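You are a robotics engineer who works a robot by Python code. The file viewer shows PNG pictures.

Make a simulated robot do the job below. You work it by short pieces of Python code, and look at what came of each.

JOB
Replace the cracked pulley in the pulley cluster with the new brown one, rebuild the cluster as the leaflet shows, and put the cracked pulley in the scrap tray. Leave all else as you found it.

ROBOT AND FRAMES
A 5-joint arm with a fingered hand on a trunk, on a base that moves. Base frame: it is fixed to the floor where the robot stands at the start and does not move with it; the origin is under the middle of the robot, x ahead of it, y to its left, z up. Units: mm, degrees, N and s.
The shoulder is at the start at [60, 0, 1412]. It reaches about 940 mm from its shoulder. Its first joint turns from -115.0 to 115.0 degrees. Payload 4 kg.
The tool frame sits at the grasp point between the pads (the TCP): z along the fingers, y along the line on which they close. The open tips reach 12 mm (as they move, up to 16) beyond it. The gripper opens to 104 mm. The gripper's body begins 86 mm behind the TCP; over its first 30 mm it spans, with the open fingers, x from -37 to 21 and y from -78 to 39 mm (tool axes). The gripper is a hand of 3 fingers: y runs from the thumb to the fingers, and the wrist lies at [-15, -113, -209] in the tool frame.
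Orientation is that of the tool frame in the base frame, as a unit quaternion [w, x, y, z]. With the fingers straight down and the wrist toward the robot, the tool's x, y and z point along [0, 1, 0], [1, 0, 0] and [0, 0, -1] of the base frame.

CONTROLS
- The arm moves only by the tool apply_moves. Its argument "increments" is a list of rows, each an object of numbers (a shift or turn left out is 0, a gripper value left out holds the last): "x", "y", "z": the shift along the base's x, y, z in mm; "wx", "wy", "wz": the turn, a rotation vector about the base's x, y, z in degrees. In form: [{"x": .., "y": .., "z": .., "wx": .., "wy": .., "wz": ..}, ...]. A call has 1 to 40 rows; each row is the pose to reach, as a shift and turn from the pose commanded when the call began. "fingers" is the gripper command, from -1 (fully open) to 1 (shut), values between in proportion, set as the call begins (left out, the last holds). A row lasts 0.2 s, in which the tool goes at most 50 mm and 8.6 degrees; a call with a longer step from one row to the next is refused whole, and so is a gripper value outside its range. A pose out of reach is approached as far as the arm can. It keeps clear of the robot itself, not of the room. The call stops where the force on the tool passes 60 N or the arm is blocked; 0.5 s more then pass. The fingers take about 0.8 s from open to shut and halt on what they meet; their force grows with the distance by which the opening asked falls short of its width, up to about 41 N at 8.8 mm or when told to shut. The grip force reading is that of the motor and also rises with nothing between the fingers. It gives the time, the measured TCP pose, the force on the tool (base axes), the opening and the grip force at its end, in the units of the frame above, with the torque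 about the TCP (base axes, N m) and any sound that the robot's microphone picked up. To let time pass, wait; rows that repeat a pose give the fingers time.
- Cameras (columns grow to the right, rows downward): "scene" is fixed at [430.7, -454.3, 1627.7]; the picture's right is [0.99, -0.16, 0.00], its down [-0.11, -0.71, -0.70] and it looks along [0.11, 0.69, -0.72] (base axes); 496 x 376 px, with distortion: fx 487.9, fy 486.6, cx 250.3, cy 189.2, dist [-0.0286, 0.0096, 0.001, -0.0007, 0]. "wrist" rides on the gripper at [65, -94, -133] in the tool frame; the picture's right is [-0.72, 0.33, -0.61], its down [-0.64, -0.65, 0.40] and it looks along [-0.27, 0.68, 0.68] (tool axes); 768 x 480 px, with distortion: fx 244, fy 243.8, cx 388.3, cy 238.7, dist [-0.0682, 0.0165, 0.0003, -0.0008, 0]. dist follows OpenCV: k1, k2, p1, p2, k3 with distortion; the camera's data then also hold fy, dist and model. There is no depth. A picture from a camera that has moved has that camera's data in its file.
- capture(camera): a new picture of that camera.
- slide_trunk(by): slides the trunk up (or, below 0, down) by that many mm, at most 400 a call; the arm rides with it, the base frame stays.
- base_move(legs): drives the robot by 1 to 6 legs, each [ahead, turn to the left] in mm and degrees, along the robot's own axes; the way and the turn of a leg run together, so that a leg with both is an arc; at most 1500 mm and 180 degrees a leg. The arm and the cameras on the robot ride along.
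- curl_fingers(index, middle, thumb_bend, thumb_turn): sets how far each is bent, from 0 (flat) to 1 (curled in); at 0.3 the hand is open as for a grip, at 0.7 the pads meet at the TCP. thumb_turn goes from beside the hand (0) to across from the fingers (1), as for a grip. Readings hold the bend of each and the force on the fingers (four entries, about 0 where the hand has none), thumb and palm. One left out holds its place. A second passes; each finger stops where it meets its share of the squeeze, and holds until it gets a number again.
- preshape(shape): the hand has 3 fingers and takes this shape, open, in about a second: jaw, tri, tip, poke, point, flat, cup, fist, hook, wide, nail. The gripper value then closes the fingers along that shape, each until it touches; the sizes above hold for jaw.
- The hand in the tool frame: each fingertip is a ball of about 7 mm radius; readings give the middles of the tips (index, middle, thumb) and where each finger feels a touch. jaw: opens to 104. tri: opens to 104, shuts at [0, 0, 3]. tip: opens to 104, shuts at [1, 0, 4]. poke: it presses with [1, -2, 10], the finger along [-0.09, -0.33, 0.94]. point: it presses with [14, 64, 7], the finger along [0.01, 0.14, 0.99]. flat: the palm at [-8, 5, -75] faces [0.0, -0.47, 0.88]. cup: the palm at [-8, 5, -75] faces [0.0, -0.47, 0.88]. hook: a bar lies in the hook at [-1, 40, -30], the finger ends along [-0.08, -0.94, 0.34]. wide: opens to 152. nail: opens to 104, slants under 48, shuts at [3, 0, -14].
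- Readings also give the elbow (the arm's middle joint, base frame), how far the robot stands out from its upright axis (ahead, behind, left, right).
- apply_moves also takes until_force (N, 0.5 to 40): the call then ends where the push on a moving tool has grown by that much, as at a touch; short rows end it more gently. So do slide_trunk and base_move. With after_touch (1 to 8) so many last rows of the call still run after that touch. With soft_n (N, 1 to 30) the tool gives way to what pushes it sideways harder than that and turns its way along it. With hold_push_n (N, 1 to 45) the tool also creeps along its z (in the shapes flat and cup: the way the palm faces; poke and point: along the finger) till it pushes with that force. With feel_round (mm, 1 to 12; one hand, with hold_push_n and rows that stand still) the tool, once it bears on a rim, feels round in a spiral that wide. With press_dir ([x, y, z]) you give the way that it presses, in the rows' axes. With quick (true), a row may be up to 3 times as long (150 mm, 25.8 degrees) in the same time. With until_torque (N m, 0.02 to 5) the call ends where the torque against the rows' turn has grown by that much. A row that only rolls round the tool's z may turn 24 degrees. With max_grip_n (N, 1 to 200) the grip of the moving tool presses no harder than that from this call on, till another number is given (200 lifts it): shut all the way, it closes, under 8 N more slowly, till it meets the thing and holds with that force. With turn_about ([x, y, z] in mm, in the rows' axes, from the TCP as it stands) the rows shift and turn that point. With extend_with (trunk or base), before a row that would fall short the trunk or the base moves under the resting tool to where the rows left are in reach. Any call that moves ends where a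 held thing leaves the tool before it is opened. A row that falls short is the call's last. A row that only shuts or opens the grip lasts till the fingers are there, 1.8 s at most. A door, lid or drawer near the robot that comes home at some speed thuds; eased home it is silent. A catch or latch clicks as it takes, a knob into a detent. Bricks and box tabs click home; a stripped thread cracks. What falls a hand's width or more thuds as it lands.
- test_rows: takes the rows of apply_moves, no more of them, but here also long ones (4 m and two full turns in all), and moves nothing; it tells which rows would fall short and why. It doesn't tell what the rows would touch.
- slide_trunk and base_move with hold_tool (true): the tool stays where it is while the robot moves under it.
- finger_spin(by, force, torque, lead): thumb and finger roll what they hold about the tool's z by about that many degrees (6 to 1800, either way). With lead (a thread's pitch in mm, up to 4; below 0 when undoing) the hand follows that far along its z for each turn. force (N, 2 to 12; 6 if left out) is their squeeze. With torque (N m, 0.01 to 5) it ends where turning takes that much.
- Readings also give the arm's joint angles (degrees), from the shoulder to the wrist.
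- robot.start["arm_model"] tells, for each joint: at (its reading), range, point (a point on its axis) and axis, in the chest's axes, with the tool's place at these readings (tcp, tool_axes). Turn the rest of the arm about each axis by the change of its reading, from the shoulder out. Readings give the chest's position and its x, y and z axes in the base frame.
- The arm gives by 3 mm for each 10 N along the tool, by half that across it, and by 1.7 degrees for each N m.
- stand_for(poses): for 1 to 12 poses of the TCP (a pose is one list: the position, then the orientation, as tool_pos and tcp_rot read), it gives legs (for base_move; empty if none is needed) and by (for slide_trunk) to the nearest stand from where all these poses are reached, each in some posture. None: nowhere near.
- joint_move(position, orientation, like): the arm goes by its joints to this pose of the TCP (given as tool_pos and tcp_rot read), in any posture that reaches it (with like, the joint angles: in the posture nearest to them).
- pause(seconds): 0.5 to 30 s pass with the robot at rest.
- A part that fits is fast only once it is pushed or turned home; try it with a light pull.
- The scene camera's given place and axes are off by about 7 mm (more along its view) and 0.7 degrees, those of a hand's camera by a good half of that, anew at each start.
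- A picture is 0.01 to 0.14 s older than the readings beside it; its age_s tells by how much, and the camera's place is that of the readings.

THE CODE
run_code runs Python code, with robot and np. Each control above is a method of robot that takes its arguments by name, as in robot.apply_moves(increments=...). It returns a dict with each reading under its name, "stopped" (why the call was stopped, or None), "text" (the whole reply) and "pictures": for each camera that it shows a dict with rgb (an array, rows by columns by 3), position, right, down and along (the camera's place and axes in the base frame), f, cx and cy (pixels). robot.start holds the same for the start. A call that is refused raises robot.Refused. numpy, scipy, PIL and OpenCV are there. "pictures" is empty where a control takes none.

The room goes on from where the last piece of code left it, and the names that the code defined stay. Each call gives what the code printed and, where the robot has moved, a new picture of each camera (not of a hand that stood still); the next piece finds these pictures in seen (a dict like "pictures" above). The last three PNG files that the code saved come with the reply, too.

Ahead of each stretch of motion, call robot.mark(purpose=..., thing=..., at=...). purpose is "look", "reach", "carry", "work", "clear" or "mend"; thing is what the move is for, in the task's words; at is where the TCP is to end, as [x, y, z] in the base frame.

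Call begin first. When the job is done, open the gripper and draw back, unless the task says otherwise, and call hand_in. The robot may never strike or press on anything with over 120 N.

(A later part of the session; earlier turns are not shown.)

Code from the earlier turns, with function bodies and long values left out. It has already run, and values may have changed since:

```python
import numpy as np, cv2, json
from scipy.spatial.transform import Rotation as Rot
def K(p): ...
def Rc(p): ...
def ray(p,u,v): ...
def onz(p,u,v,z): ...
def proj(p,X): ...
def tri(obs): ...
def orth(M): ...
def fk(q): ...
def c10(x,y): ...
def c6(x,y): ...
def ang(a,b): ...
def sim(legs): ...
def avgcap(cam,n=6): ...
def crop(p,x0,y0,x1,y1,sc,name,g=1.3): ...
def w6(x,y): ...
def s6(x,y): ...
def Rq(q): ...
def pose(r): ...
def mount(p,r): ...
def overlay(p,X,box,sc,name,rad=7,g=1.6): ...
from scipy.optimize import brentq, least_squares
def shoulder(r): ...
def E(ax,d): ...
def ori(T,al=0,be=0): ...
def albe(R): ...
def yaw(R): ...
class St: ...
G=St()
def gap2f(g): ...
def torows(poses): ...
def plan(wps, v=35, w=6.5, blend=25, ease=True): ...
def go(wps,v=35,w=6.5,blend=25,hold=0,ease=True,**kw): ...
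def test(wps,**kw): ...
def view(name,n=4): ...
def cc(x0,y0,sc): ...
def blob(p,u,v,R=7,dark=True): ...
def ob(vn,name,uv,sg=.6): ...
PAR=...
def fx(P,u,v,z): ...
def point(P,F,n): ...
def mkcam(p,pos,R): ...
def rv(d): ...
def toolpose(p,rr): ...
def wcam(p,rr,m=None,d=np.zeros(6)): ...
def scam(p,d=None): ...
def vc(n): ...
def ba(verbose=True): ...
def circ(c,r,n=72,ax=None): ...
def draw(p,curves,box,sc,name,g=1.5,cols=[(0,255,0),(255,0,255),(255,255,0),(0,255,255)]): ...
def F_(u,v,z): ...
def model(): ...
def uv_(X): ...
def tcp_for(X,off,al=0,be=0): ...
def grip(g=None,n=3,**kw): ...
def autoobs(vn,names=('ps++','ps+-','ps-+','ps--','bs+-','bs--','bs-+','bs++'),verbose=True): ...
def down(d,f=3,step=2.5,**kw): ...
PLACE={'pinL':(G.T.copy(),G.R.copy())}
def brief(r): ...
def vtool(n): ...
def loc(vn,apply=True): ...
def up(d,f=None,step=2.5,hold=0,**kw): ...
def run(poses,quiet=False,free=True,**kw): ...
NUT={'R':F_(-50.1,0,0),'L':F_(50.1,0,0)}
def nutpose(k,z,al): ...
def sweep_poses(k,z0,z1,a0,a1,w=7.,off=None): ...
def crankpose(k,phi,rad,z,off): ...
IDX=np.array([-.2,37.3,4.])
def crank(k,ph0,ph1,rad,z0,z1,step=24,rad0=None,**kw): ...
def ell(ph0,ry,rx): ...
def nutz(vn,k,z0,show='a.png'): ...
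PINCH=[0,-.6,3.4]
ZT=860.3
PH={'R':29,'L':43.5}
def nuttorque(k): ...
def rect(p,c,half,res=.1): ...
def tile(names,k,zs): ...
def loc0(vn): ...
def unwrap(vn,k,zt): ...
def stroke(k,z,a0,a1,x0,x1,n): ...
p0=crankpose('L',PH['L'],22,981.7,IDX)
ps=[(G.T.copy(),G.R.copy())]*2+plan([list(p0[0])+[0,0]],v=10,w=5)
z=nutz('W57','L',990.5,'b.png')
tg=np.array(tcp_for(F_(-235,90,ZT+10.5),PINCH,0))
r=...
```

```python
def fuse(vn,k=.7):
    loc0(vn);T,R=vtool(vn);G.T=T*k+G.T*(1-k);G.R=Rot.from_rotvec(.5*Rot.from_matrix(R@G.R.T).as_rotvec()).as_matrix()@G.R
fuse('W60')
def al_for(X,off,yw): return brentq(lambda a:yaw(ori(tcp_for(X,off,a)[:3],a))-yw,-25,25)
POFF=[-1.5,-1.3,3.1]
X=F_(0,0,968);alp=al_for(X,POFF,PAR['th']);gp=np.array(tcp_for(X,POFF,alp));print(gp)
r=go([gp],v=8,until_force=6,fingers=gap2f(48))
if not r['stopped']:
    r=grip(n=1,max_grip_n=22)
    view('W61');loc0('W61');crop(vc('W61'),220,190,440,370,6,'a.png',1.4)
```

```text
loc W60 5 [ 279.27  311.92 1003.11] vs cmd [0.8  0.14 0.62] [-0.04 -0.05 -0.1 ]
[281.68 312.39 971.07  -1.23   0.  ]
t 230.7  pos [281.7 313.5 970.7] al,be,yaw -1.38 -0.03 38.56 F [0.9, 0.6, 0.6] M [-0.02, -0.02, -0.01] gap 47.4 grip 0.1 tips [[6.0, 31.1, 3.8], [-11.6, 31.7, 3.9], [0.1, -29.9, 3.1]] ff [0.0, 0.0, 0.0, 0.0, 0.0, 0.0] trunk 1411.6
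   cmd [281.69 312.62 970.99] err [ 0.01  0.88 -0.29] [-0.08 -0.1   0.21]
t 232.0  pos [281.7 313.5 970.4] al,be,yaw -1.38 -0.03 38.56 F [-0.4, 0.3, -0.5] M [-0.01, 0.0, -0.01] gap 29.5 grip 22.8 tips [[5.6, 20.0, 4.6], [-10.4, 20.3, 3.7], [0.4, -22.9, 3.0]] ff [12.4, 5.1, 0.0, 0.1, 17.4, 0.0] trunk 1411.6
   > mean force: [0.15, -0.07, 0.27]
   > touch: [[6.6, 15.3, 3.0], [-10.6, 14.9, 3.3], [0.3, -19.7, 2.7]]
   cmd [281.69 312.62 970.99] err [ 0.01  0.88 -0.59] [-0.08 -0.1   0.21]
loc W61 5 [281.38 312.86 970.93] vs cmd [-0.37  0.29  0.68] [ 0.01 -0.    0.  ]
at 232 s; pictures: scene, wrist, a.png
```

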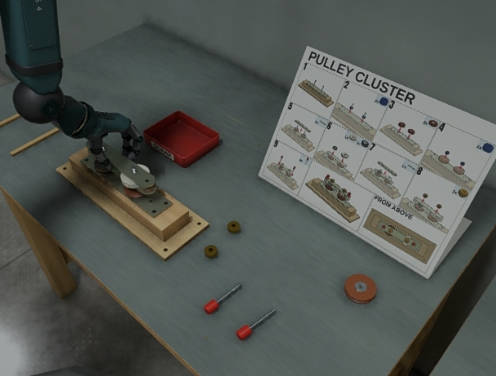

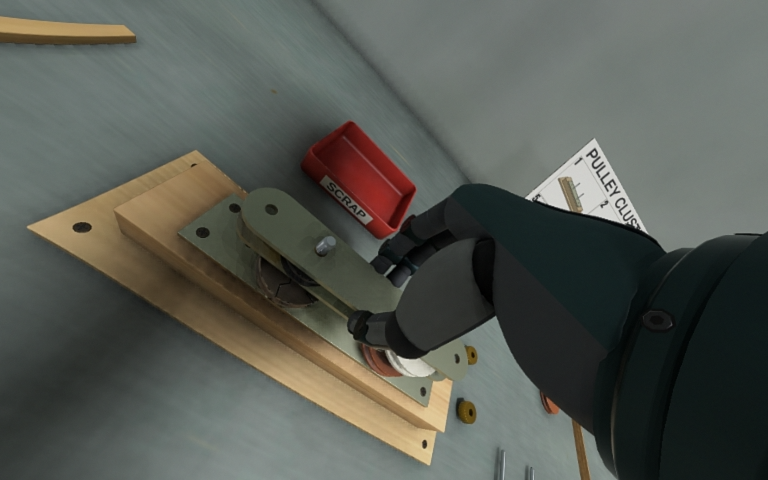

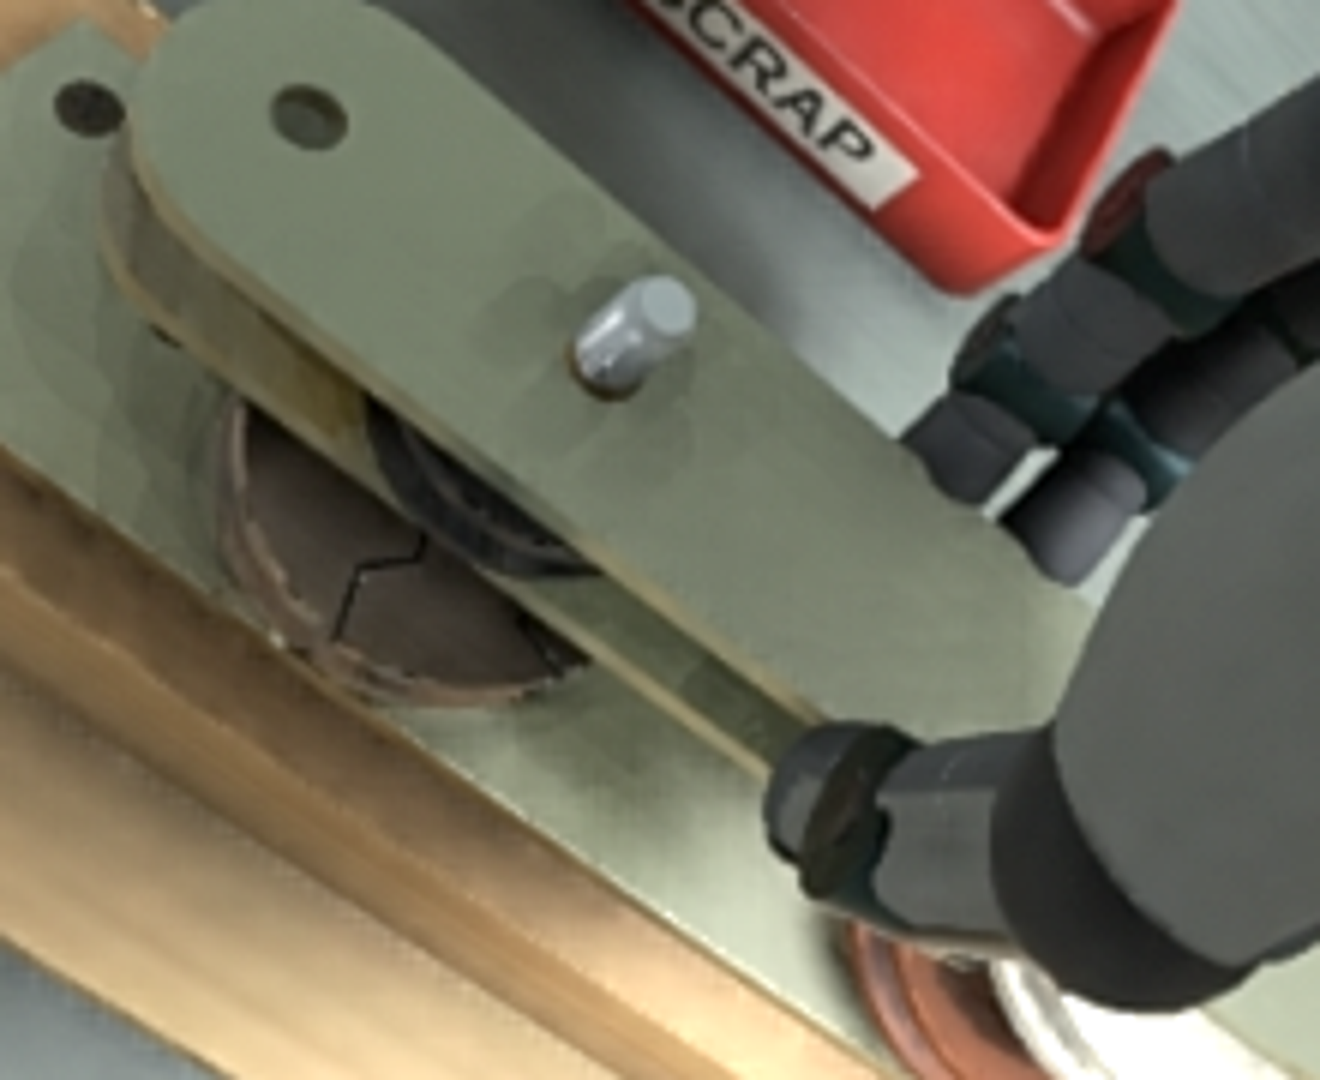

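```python
robot.mark(purpose='carry',thing='top plate',at=F_(387,30,872).tolist())
r=up(28,8,4)
view('W62');loc0('W62');crop(vc('W62'),220,180,500,400,5,'a.png',1.4);crop(vc('W61'),220,180,500,400,5,'b.png',1.4)
```

```text
t 233.8  pos [283.3 313.4 998.1] al,be,yaw -1.33 -0.13 38.56 F [-0.3, -0.3, -0.5] M [0.0, 0.0, -0.01] gap 26.1 grip 21.6 tips [[7.0, 18.9, 4.3], [-10.4, 20.3, 3.7], [-0.4, -23.6, 3.1]] ff [14.5, 6.3, 0.1, 0.0, 20.9, 0.0] trunk 1411.6
   > touch: [[6.4, 15.6, 3.7], [-10.3, 15.2, 2.7], [-0.6, -18.0, 2.8]]
   cmd [281.69 312.62 998.99] err [ 1.61  0.78 -0.89] [ 0.02 -0.15  0.21]
loc W62 5 [282.37 312.8  998.35] vs cmd [ 0.34 -0.16  0.21] [-0.03 -0.05  0.03]
at 234 s; pictures: scene, wrist, a.png, b.png
```

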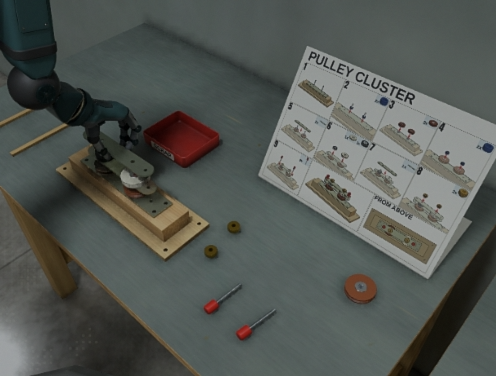

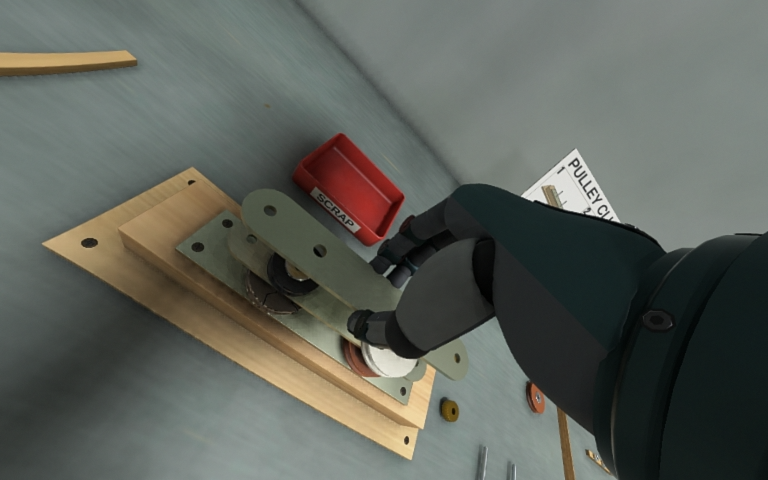

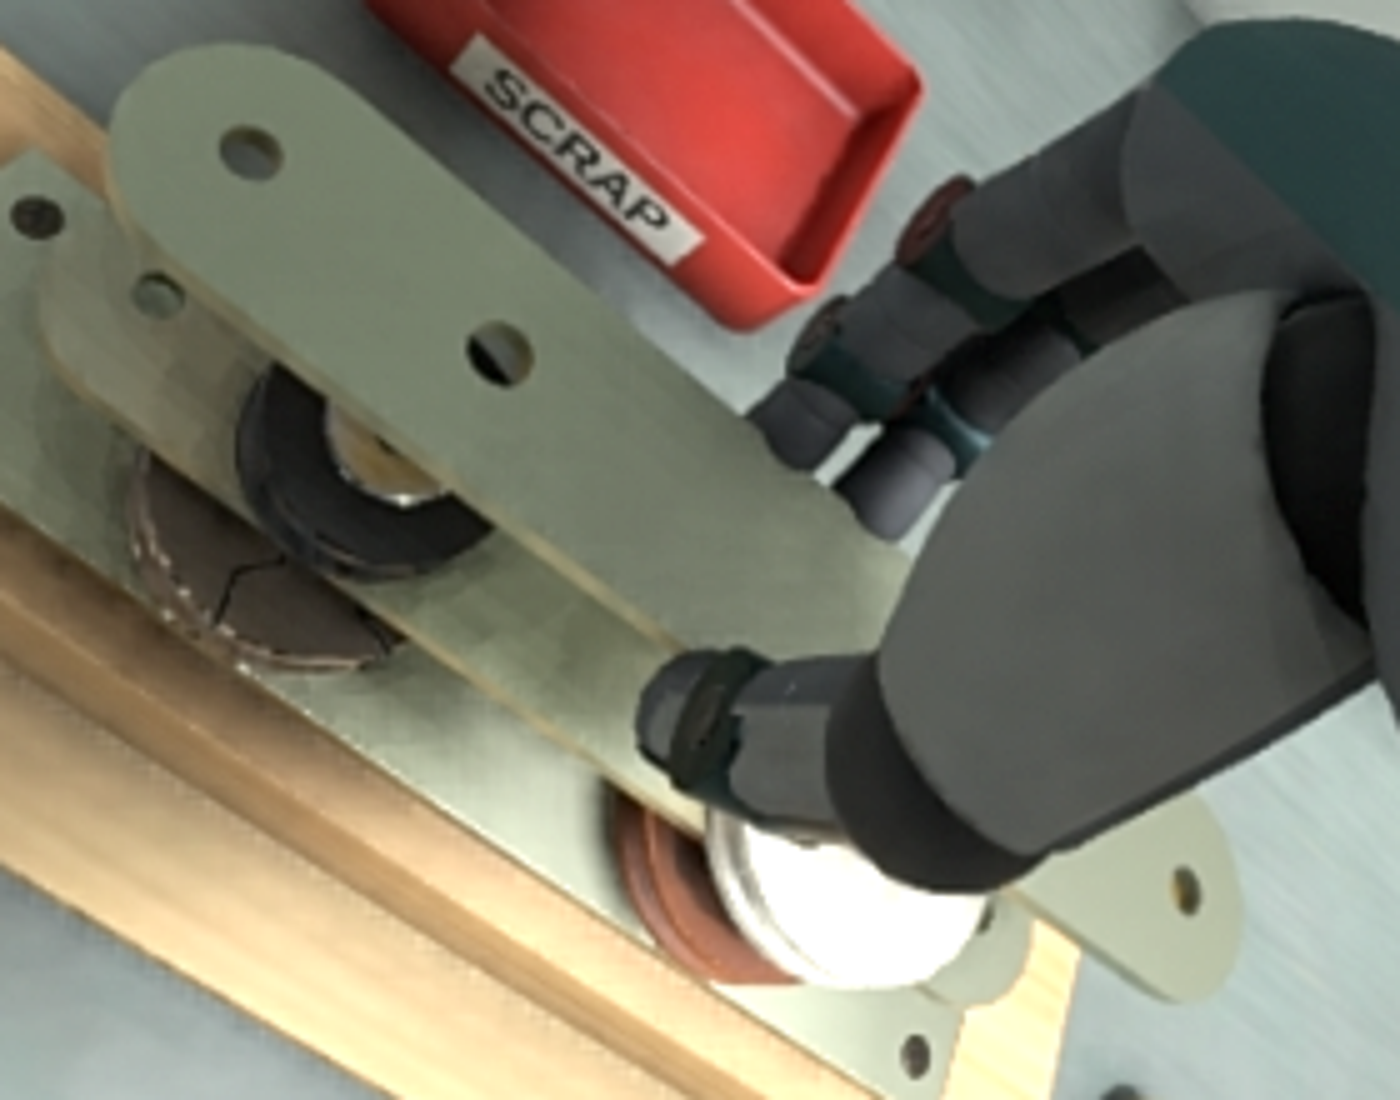

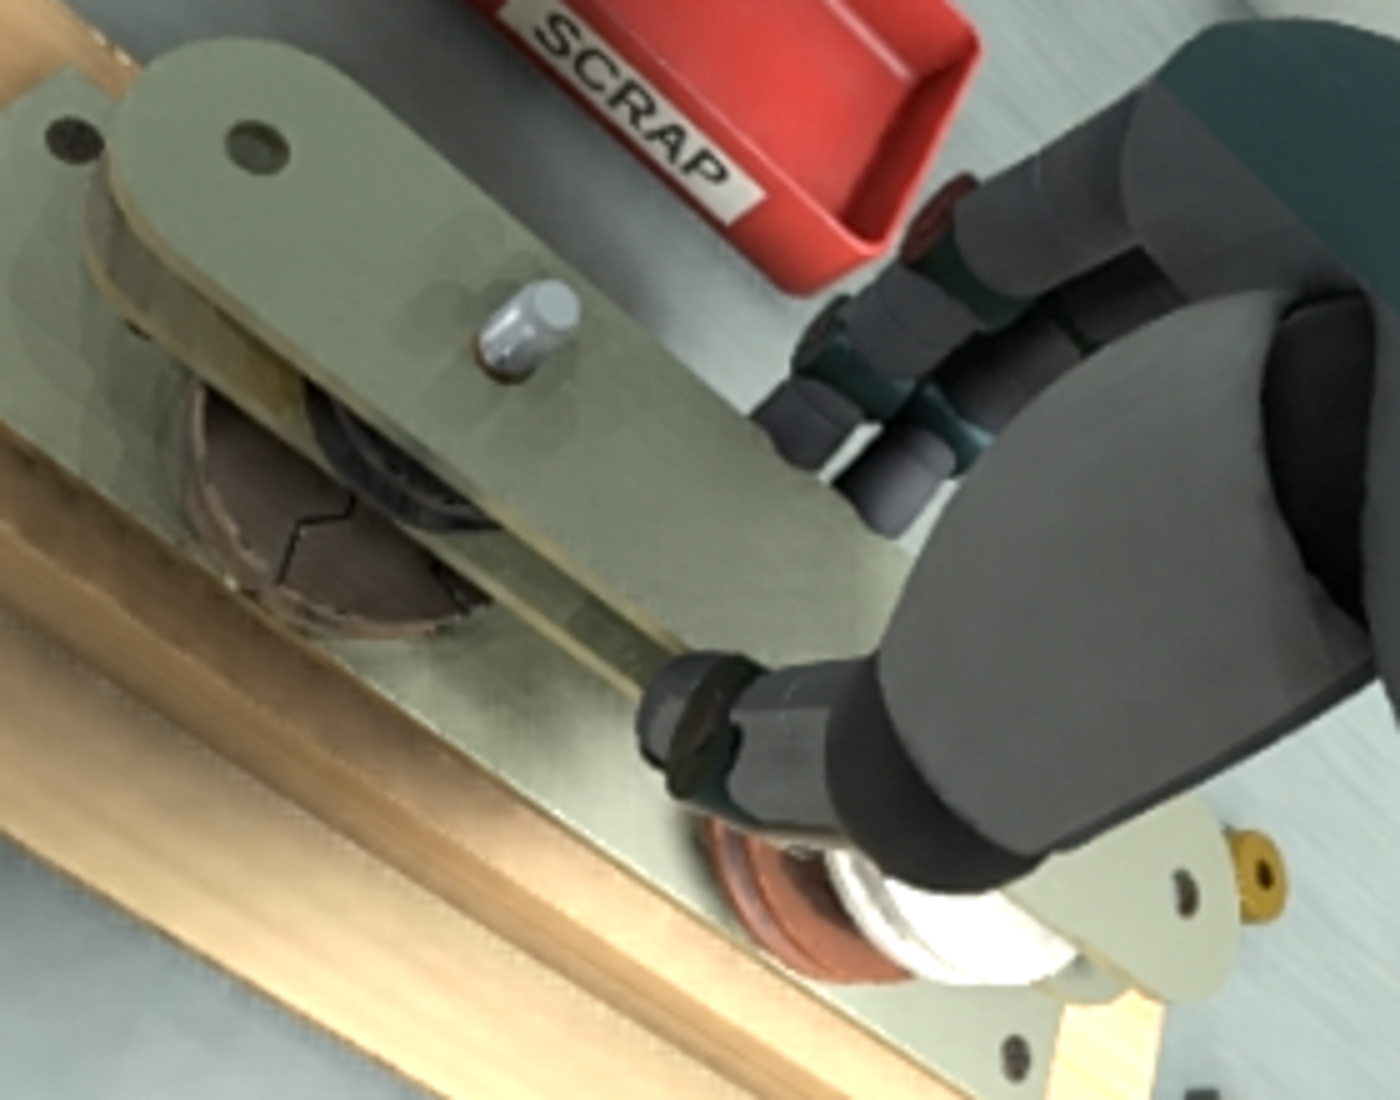

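```python
tg=np.array(tcp_for(F_(388,15,870),POFF,alp));print(tg,yaw(ori(tg[:3],alp)))
wps=[list(F_(0,0,1012))+[alp,0],list(F_(290,15,1005))+[alp,0],tg+[0,0,55,0,0],tg+[0,0,10,0,0]]
print(test(wps,blend=60))
r=go(wps,v=30,blend=60)
view('W63');S63=avgcap('scene');crop(S63,0,60,130,190,8,'a.png',1.5)
```

```text
[ 51.54 625.64 873.07  -1.23   0.  ] 82.43791362509714
every row is in reach
fingertips at the last pose, as now bent (base frame): [[48.0, 646.0, 878.0], [66.0, 645.0, 879.0], [49.0, 603.0, 879.0]]
t 238.4  pos [ 52.3 625.8 882.7] al,be,yaw -1.27 0.14 82.32 F [-0.5, 0.1, -0.3] M [-0.01, 0.01, -0.04] gap 26.1 grip 22.3 tips [[7.0, 18.9, 4.3], [-10.4, 20.3, 3.7], [0.2, -23.2, 3.0]] ff [14.2, 6.3, 0.0, 0.0, 20.4, 0.0] trunk 1411.6
   > touch: [[7.1, 15.2, 3.9], [-11.4, 14.9, 2.8], [0.0, -18.8, 2.6]]
   cmd [ 51.69 625.67 882.99] err [ 0.61  0.13 -0.29] [-0.12 -0.02 -0.1 ]
at 238 s; pictures: scene, wrist, a.png
```

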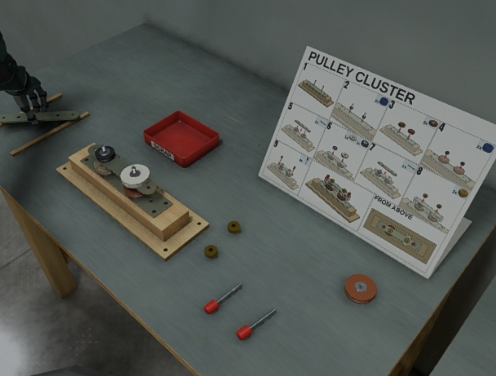

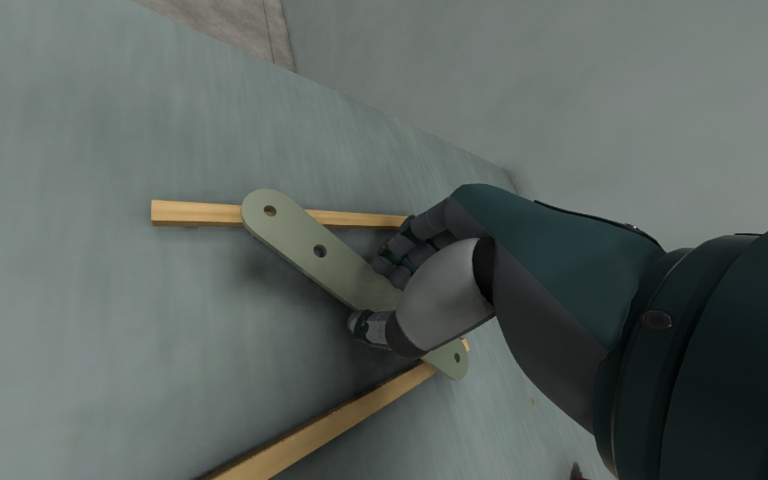

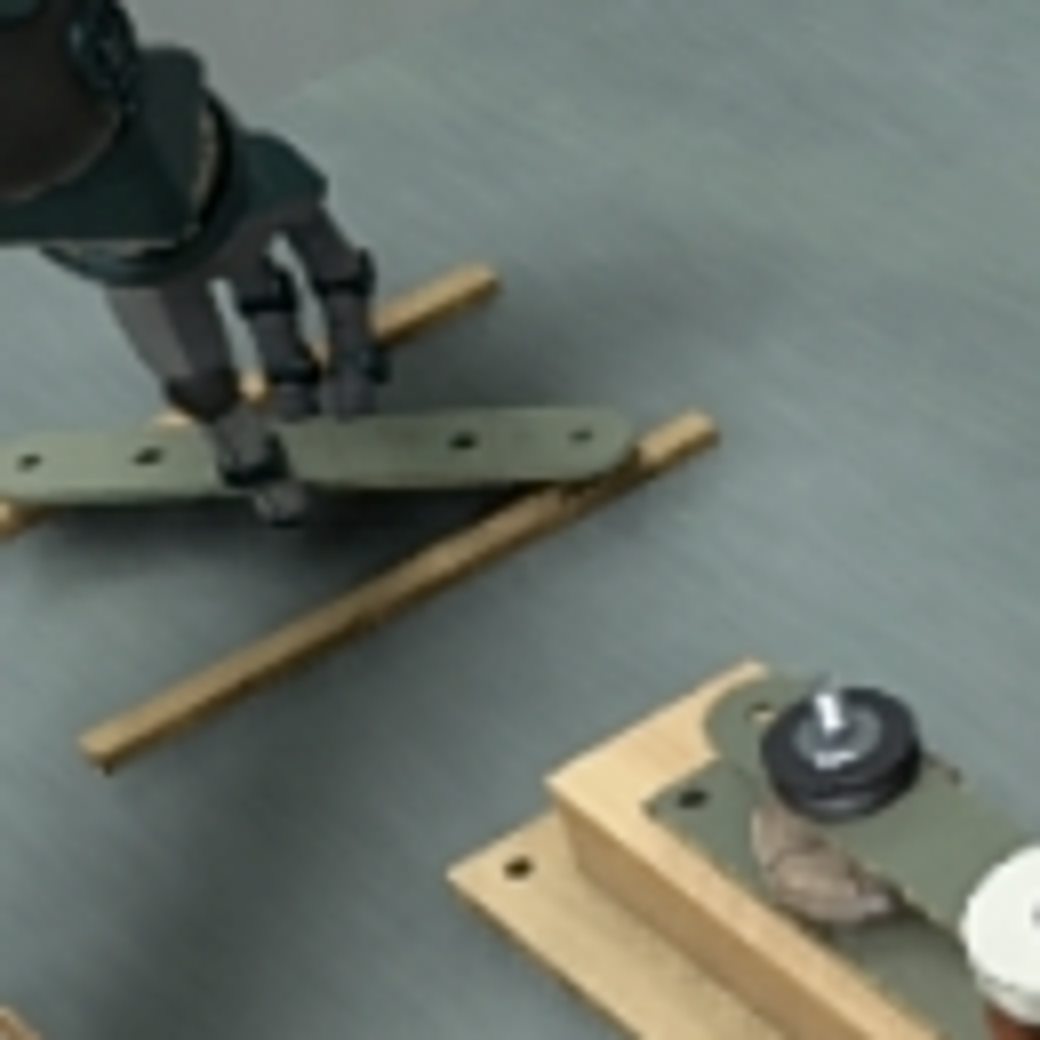

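```python
r=down(15,2.5,2)
view('W64');crop(vc('W64'),220,180,500,400,4,'b.png',1.4)
if r['stopped']:
    PLACE['top']=(G.T.copy(),G.R.copy())
    robot.mark(purpose='clear',thing='top plate',at=(G.T+[0,0,50]).tolist())
    r=grip(50,n=1)
    view('W65');crop(vc('W65'),220,180,500,400,4,'c.png',1.4)
    JAW=[-2.,-1.,3.2]
    gp=np.array(tcp_for(NUT['L']+[0,0,959.7],JAW,0))
    robot.mark(purpose='reach',thing='black pulley',at=gp[:3].tolist())
    r=go([list(G.T+[0,0,140])+[0,0],gp+[0,0,55,0,0],gp+[0,0,34,0,0]],blend=60,fingers=gap2f(54))
    view('W66');fuse('W66')
    draw(vc('W66'),[circ(F_(50.1,0,965.5),20),circ(F_(50.1,0,952.5),20),circ(F_(50.1,0,983.3),4),circ(F_(50.1,0,966),10)],(290,240,420,370),8,'a.png',1.8)
```

```text
t 240.4 STOP pos [ 50.7 626.1 873.4] al,be,yaw -1.27 0.14 82.32 F [-0.8, 0.3, 1.4] M [0.04, 0.04, -0.01] gap 26.2 grip 22.5 tips [[7.0, 18.9, 4.3], [-10.4, 20.3, 3.7], [-0.3, -23.7, 1.9]] ff [14.9, 6.3, 0.0, 0.0, 21.3, 0.0] trunk 1411.6
   > touch: [[6.8, 15.1, 3.7], [-11.1, 14.6, 2.7], [-1.7, -19.1, 2.9]]
   > stopped in row 7: the force on the tool changed by as much as was asked; the commanded pose now lies on the row's line, as far along as the tool got
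   cmd [ 51.69 625.67 873.4 ] err [-0.99  0.43  0.  ] [-0.12 -0.02 -0.12]
t 241.8  pos [ 50.7 626.1 873.3] al,be,yaw -1.27 0.14 82.32 F [0.4, -0.4, -0.6] M [0.01, -0.01, 0.01] gap 50.7 grip 0.1 tips [[5.7, 33.4, 4.9], [-10.9, 31.8, 4.1], [-0.5, -33.3, 2.8]] ff [0.4, 0.1, 0.0, 0.0, 0.0, 0.1] trunk 1411.6
   > mean force: [0.11, 0.12, 0.51]
   cmd [ 51.69 625.67 873.4 ] err [-0.99  0.43 -0.1 ] [-0.12 -0.02 -0.12]
t 245.3  pos [251.6 353.  996.9] al,be,yaw -0.04 0.11 43.74 F [-0.1, -0.2, -0.1] M [-0.01, -0.01, -0.01] gap 54.1 grip 0.1 tips [[6.0, 34.7, 4.1], [-10.9, 33.9, 4.5], [0.3, -34.9, 3.7]] ff [0.1, 0.1, 0.0, 0.0, 0.0, 0.0] trunk 1411.7
   cmd [250.25 352.05 996.9 ] err [ 1.35  0.95 -0.  ] [-0.08  0.04 -0.09]
loc W66 5 [250.59 352.08 996.7 ] vs cmd [-0.63 -0.02 -0.16] [-0.    0.03 -0.  ]
at 245 s; pictures: scene, wrist, b.png, c.png, a.png
```

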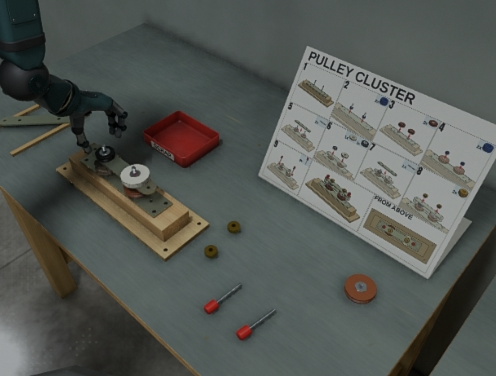

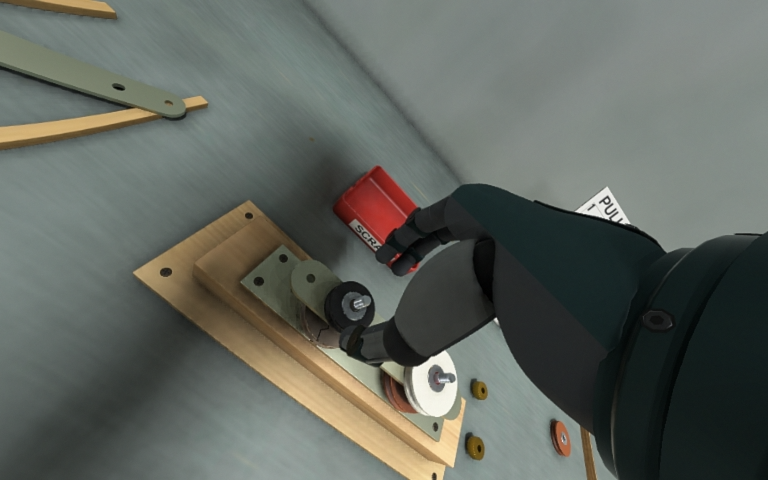

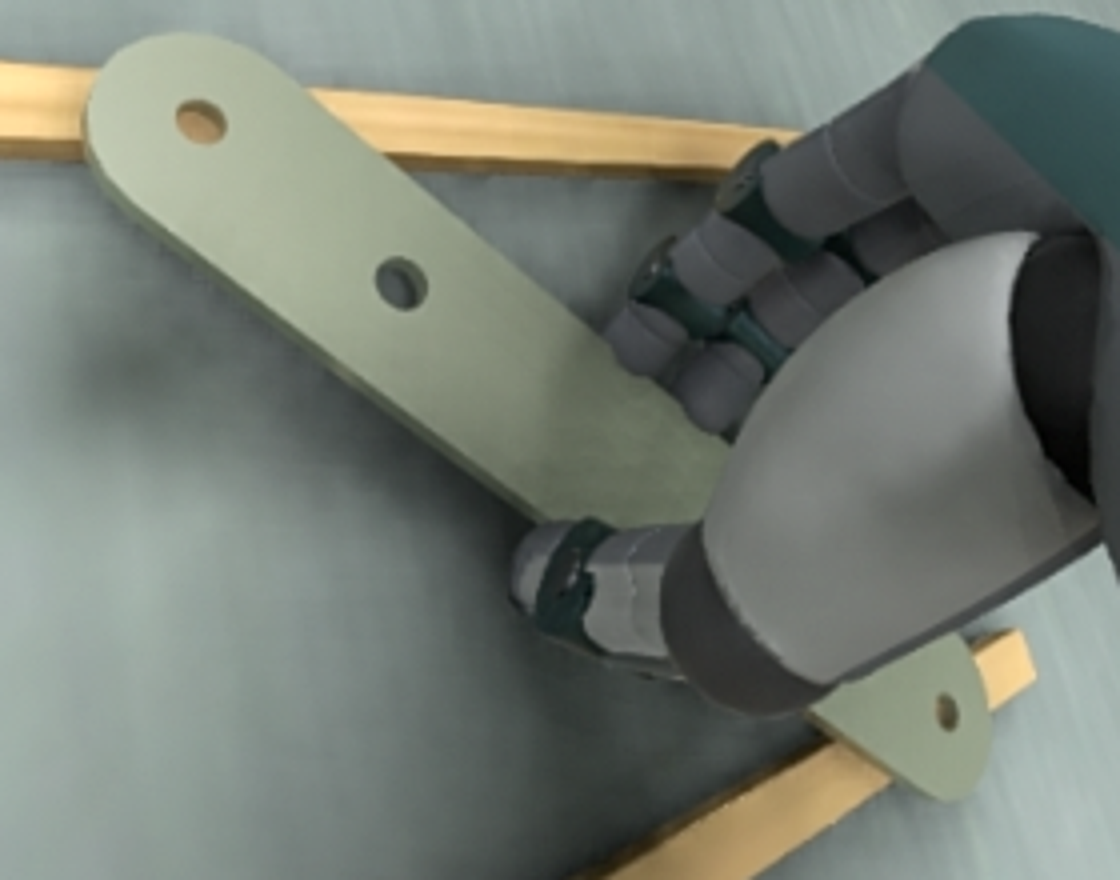

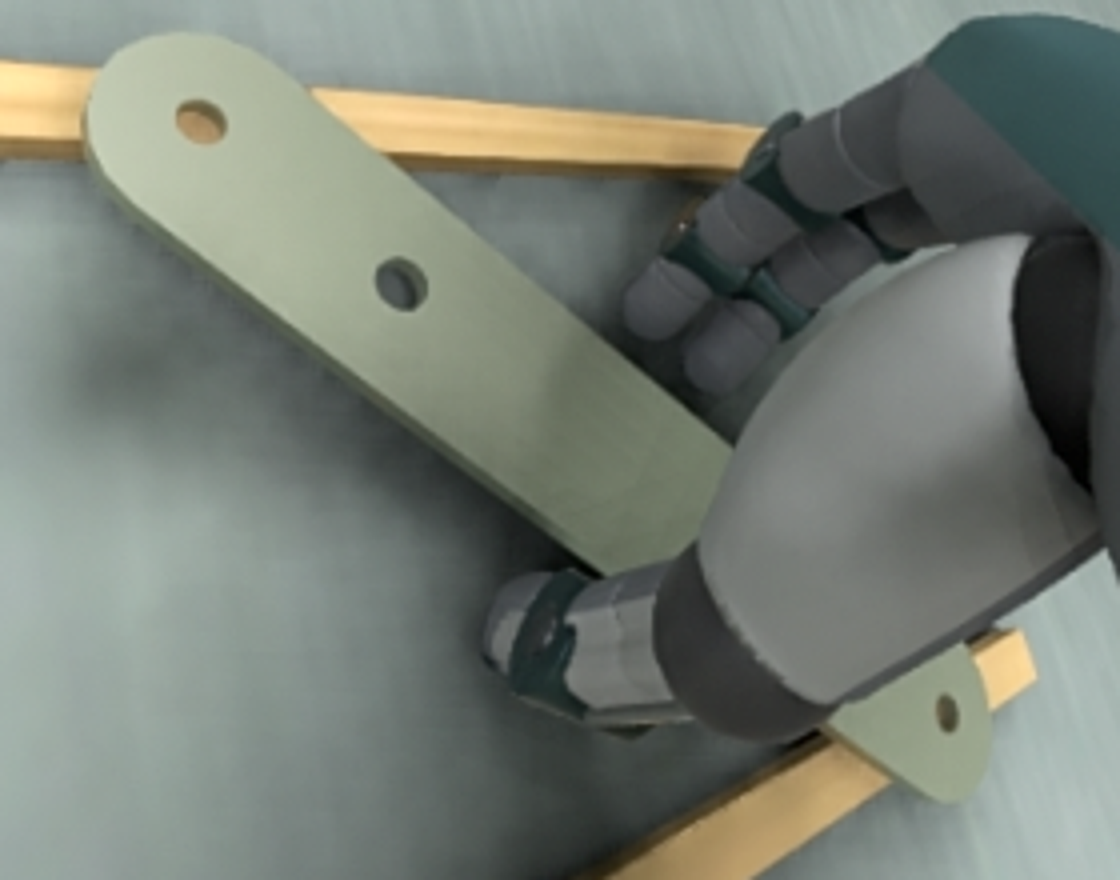

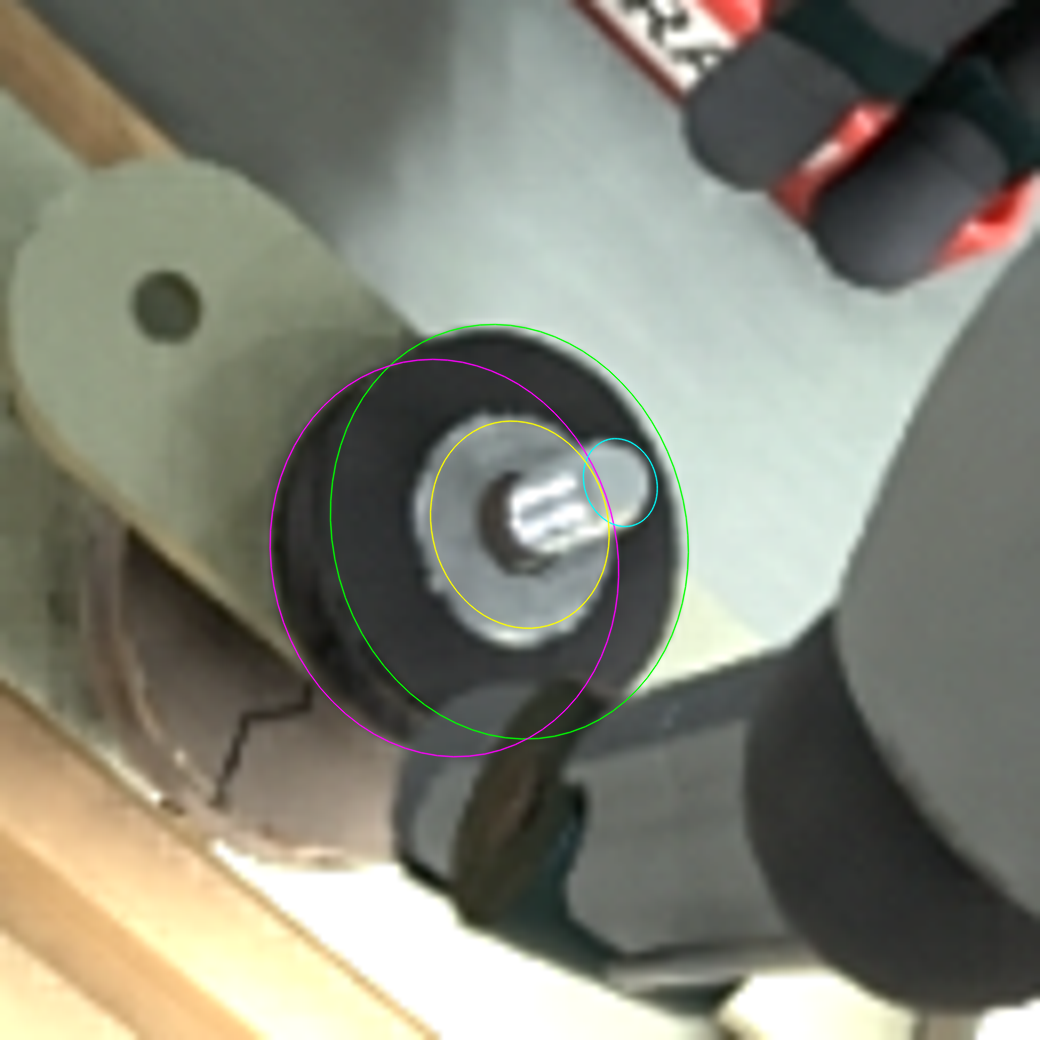

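```python
gp=np.array(tcp_for(NUT['L']+[0,0,961.2],JAW,0))
r=go([gp],v=8,until_force=5)
if not r['stopped']:
    r=grip(n=1,max_grip_n=15)
    view('W67');loc0('W67');crop(vc('W67'),310,230,440,360,8,'a.png',1.6)
    robot.mark(purpose='carry',thing='black pulley',at=F_(-289,150,873).tolist())
    r=up(42,6,5)
    view('W68');loc0('W68');crop(vc('W68'),310,230,440,360,8,'b.png',1.6)
```

```text
t 247.3  pos [250.1 352.6 963.1] al,be,yaw 0.20 -0.17 43.84 F [0.0, 0.4, 0.2] M [0.01, 0.01, -0.02] gap 54.1 grip 0.1 tips [[6.0, 34.7, 4.1], [-10.9, 33.9, 4.5], [0.3, -34.9, 3.7]] ff [0.0, 0.0, 0.1, 0.0, 0.1, 0.0] trunk 1411.6
   cmd [249.95 351.97 964.14] err [ 0.15  0.63 -1.04] [ 0.2   0.01 -0.  ]
t 248.6  pos [250.  352.6 963.1] al,be,yaw 0.20 -0.17 43.84 F [0.5, -0.5, 0.4] M [0.02, 0.0, 0.0] gap 34.2 grip 10.7 tips [[6.1, 22.1, 3.9], [-11.4, 22.9, 3.5], [-0.2, -27.3, 2.8]] ff [3.3, 0.7, 0.1, 0.0, 4.0, 0.1] trunk 1411.6
   > mean force: [0.12, 0.09, 0.0]
   > touch: [[3.8, 18.9, 4.4], [-8.5, 17.1, 4.3], [-0.3, -21.5, 2.9]]
   cmd [249.95 351.97 964.14] err [ 0.05  0.63 -1.04] [ 0.2   0.01 -0.  ]
loc W67 5 [250.21 351.63 963.24] vs cmd [ 0.46 -0.32 -0.33] [-0.01  0.    0.03]
t 250.8  pos [ 250.7  350.2 1006.2] al,be,yaw 0.20 -0.17 43.84 F [-0.1, 1.2, -0.7] M [0.01, 0.02, -0.01] gap 31.7 grip 10.8 tips [[6.1, 22.1, 3.9], [-11.4, 22.9, 3.5], [0.0, -26.5, 3.1]] ff [7.5, 2.8, 0.1, 0.0, 10.4, 0.1] trunk 1411.6
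   > touch: [[4.0, 18.6, 4.1], [-9.4, 17.6, 3.9], [-0.5, -21.3, 2.8]]
   cmd [ 249.95  351.97 1006.14] err [ 0.75 -1.77  0.06] [ 0.2   0.01 -0.  ]
loc W68 5 [ 249.87  351.03 1006.24] vs cmd [0.03 0.74 0.07] [0.02 0.01 0.02]
at 251 s; pictures: scene, wrist, a.png, b.png
```

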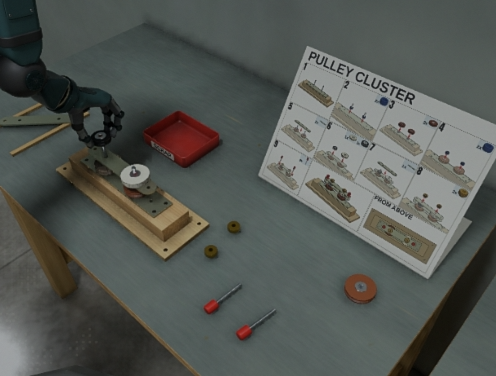

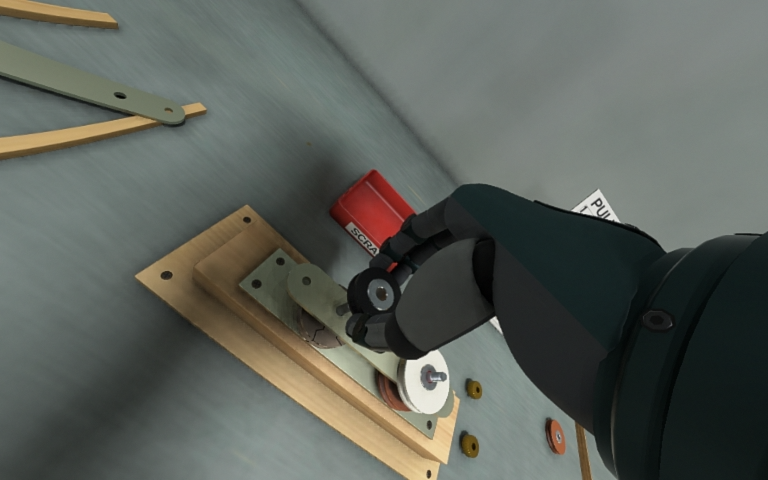

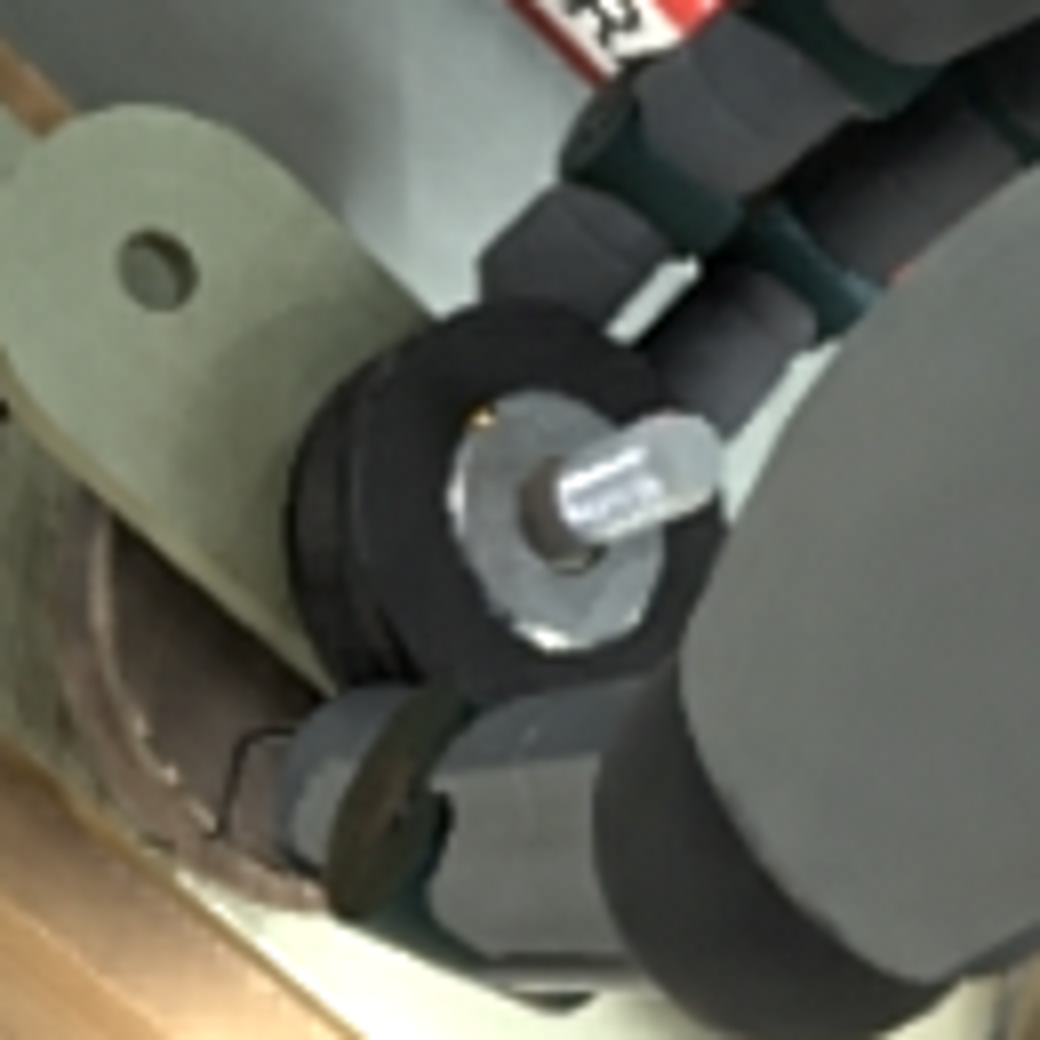

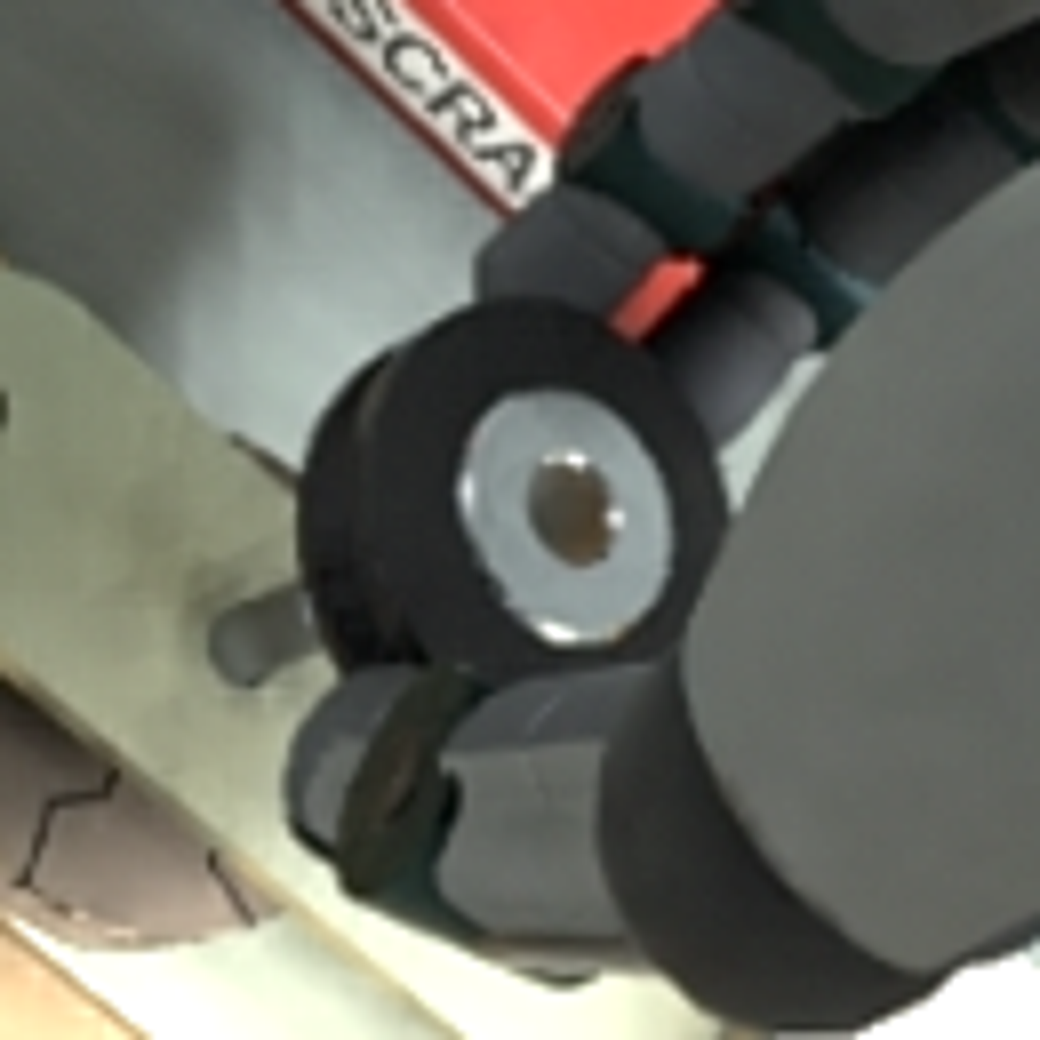

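```python
def lay(name,thing,u,v,zc,off,al,opn,via,blend=50,gapdown=6,vv=33):
    tg=np.array(tcp_for(F_(u,v,zc),off,al))
    robot.mark(purpose='carry',thing=thing,at=tg[:3].tolist())
    r=go(via+[tg+[0,0,50,0,0],tg+[0,0,gapdown,0,0]],blend=blend,v=vv)
    r=down(gapdown+6,2.5,2)
    if not r['stopped']: print('NO TOUCH');return False
    PLACE[name]=(G.T.copy(),G.R.copy())
    view(name+'_held')
    robot.mark(purpose='clear',thing=thing,at=(G.T+[0,0,50]).tolist())
    grip(opn,n=1);view(name+'_laid');return True
ok=lay('black','black pulley',-289,150,ZT+9.6,JAW,0,54,[list(F_(20,30,1022))+[0,0],list(F_(-260,140,1010))+[0,0]])
crop(vc('black_laid'),310,230,440,360,7,'b.png',1.6)
if ok:
    gp=np.array(tcp_for(NUT['R']+[0,0,960.4],JAW,0))
    robot.mark(purpose='reach',thing='white pulley',at=gp[:3].tolist())
    r=go([list(G.T+[0,0,140])+[0,0],gp+[0,0,55,0,0],gp+[0,0,34,0,0]],blend=60,fingers=gap2f(72))
    view('W70');fuse('W70')
    draw(vc('W70'),[circ(F_(-50.1,0,965),28),circ(F_(-50.1,0,953),28),circ(F_(-50.1,0,983.3),4),circ(F_(-50.1,0,966),11)],(290,240,420,370),8,'a.png',1.1)
```

```text
t 254.5  pos [578.4 177.7 879.1] al,be,yaw -0.19 -0.31 9.17 F [0.6, -0.1, -1.1] M [0.0, -0.01, -0.02] gap 31.8 grip 10.8 tips [[6.1, 22.1, 3.9], [-10.9, 21.7, 2.7], [0.7, -26.5, 3.4]] ff [7.3, 3.7, 0.0, 0.0, 10.3, 0.0] trunk 1411.7
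   > touch: [[3.3, 18.2, 3.3], [-9.3, 18.0, 3.1], [-0.9, -21.4, 3.3]]
   cmd [579.   178.48 879.1 ] err [-0.6  -0.78  0.  ] [-0.11 -0.27  0.08]
t 256.1 STOP pos [579.9 178.8 872. ] al,be,yaw -0.11 -0.40 9.17 F [-0.2, 0.1, 1.6] M [-0.01, 0.04, -0.03] gap 31.1 grip 12.2 tips [[6.7, 20.7, 3.8], [-11.5, 23.1, 4.2], [0.0, -26.0, 2.9]] ff [7.6, 3.8, 0.1, 0.0, 11.7, 0.1] trunk 1411.6
   > touch: [[4.5, 17.9, 3.7], [-8.7, 17.9, 4.2], [-1.4, -21.9, 3.7]]
   > stopped in row 5: the force on the tool changed by as much as was asked; the commanded pose now lies on the row's line, as far along as the tool got
   cmd [579.   178.48 872.  ] err [0.9  0.32 0.  ] [-0.02 -0.34  0.07]
t 257.6  pos [579.8 178.7 871.9] al,be,yaw -0.11 -0.40 9.17 F [0.1, -0.4, -0.1] M [0.0, 0.0, 0.01] gap 49.1 grip 0.0 tips [[5.5, 29.8, 4.3], [-11.1, 31.8, 3.3], [-0.5, -30.9, 2.6]] ff [0.0, 0.1, 0.0, 0.0, 0.1, 0.0] trunk 1411.6
   > mean force: [0.18, -0.11, 0.49]
   cmd [579.   178.48 872.  ] err [ 0.8   0.22 -0.1 ] [-0.02 -0.34  0.07]
t 261.4  pos [314.6 274.6 997.8] al,be,yaw 0.26 0.02 28.98 F [-0.1, 0.4, -0.4] M [0.02, -0.01, 0.01] gap 72.9 grip 0.1 tips [[5.9, 43.5, 3.8], [-11.4, 43.2, 4.0], [0.3, -43.8, 2.3]] ff [0.0, 0.0, 0.1, 0.1, 0.0, 0.0] trunk 1411.6
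   cmd [312.99 273.54 997.64] err [1.61 1.06 0.16] [ 0.17  0.11 -0.22]
loc W70 2 [313.7  272.93 998.07] vs cmd [-0.14 -0.66  0.23] [-0.05 -0.01  0.04]
at 261 s; pictures: scene, wrist, b.png, a.png
```

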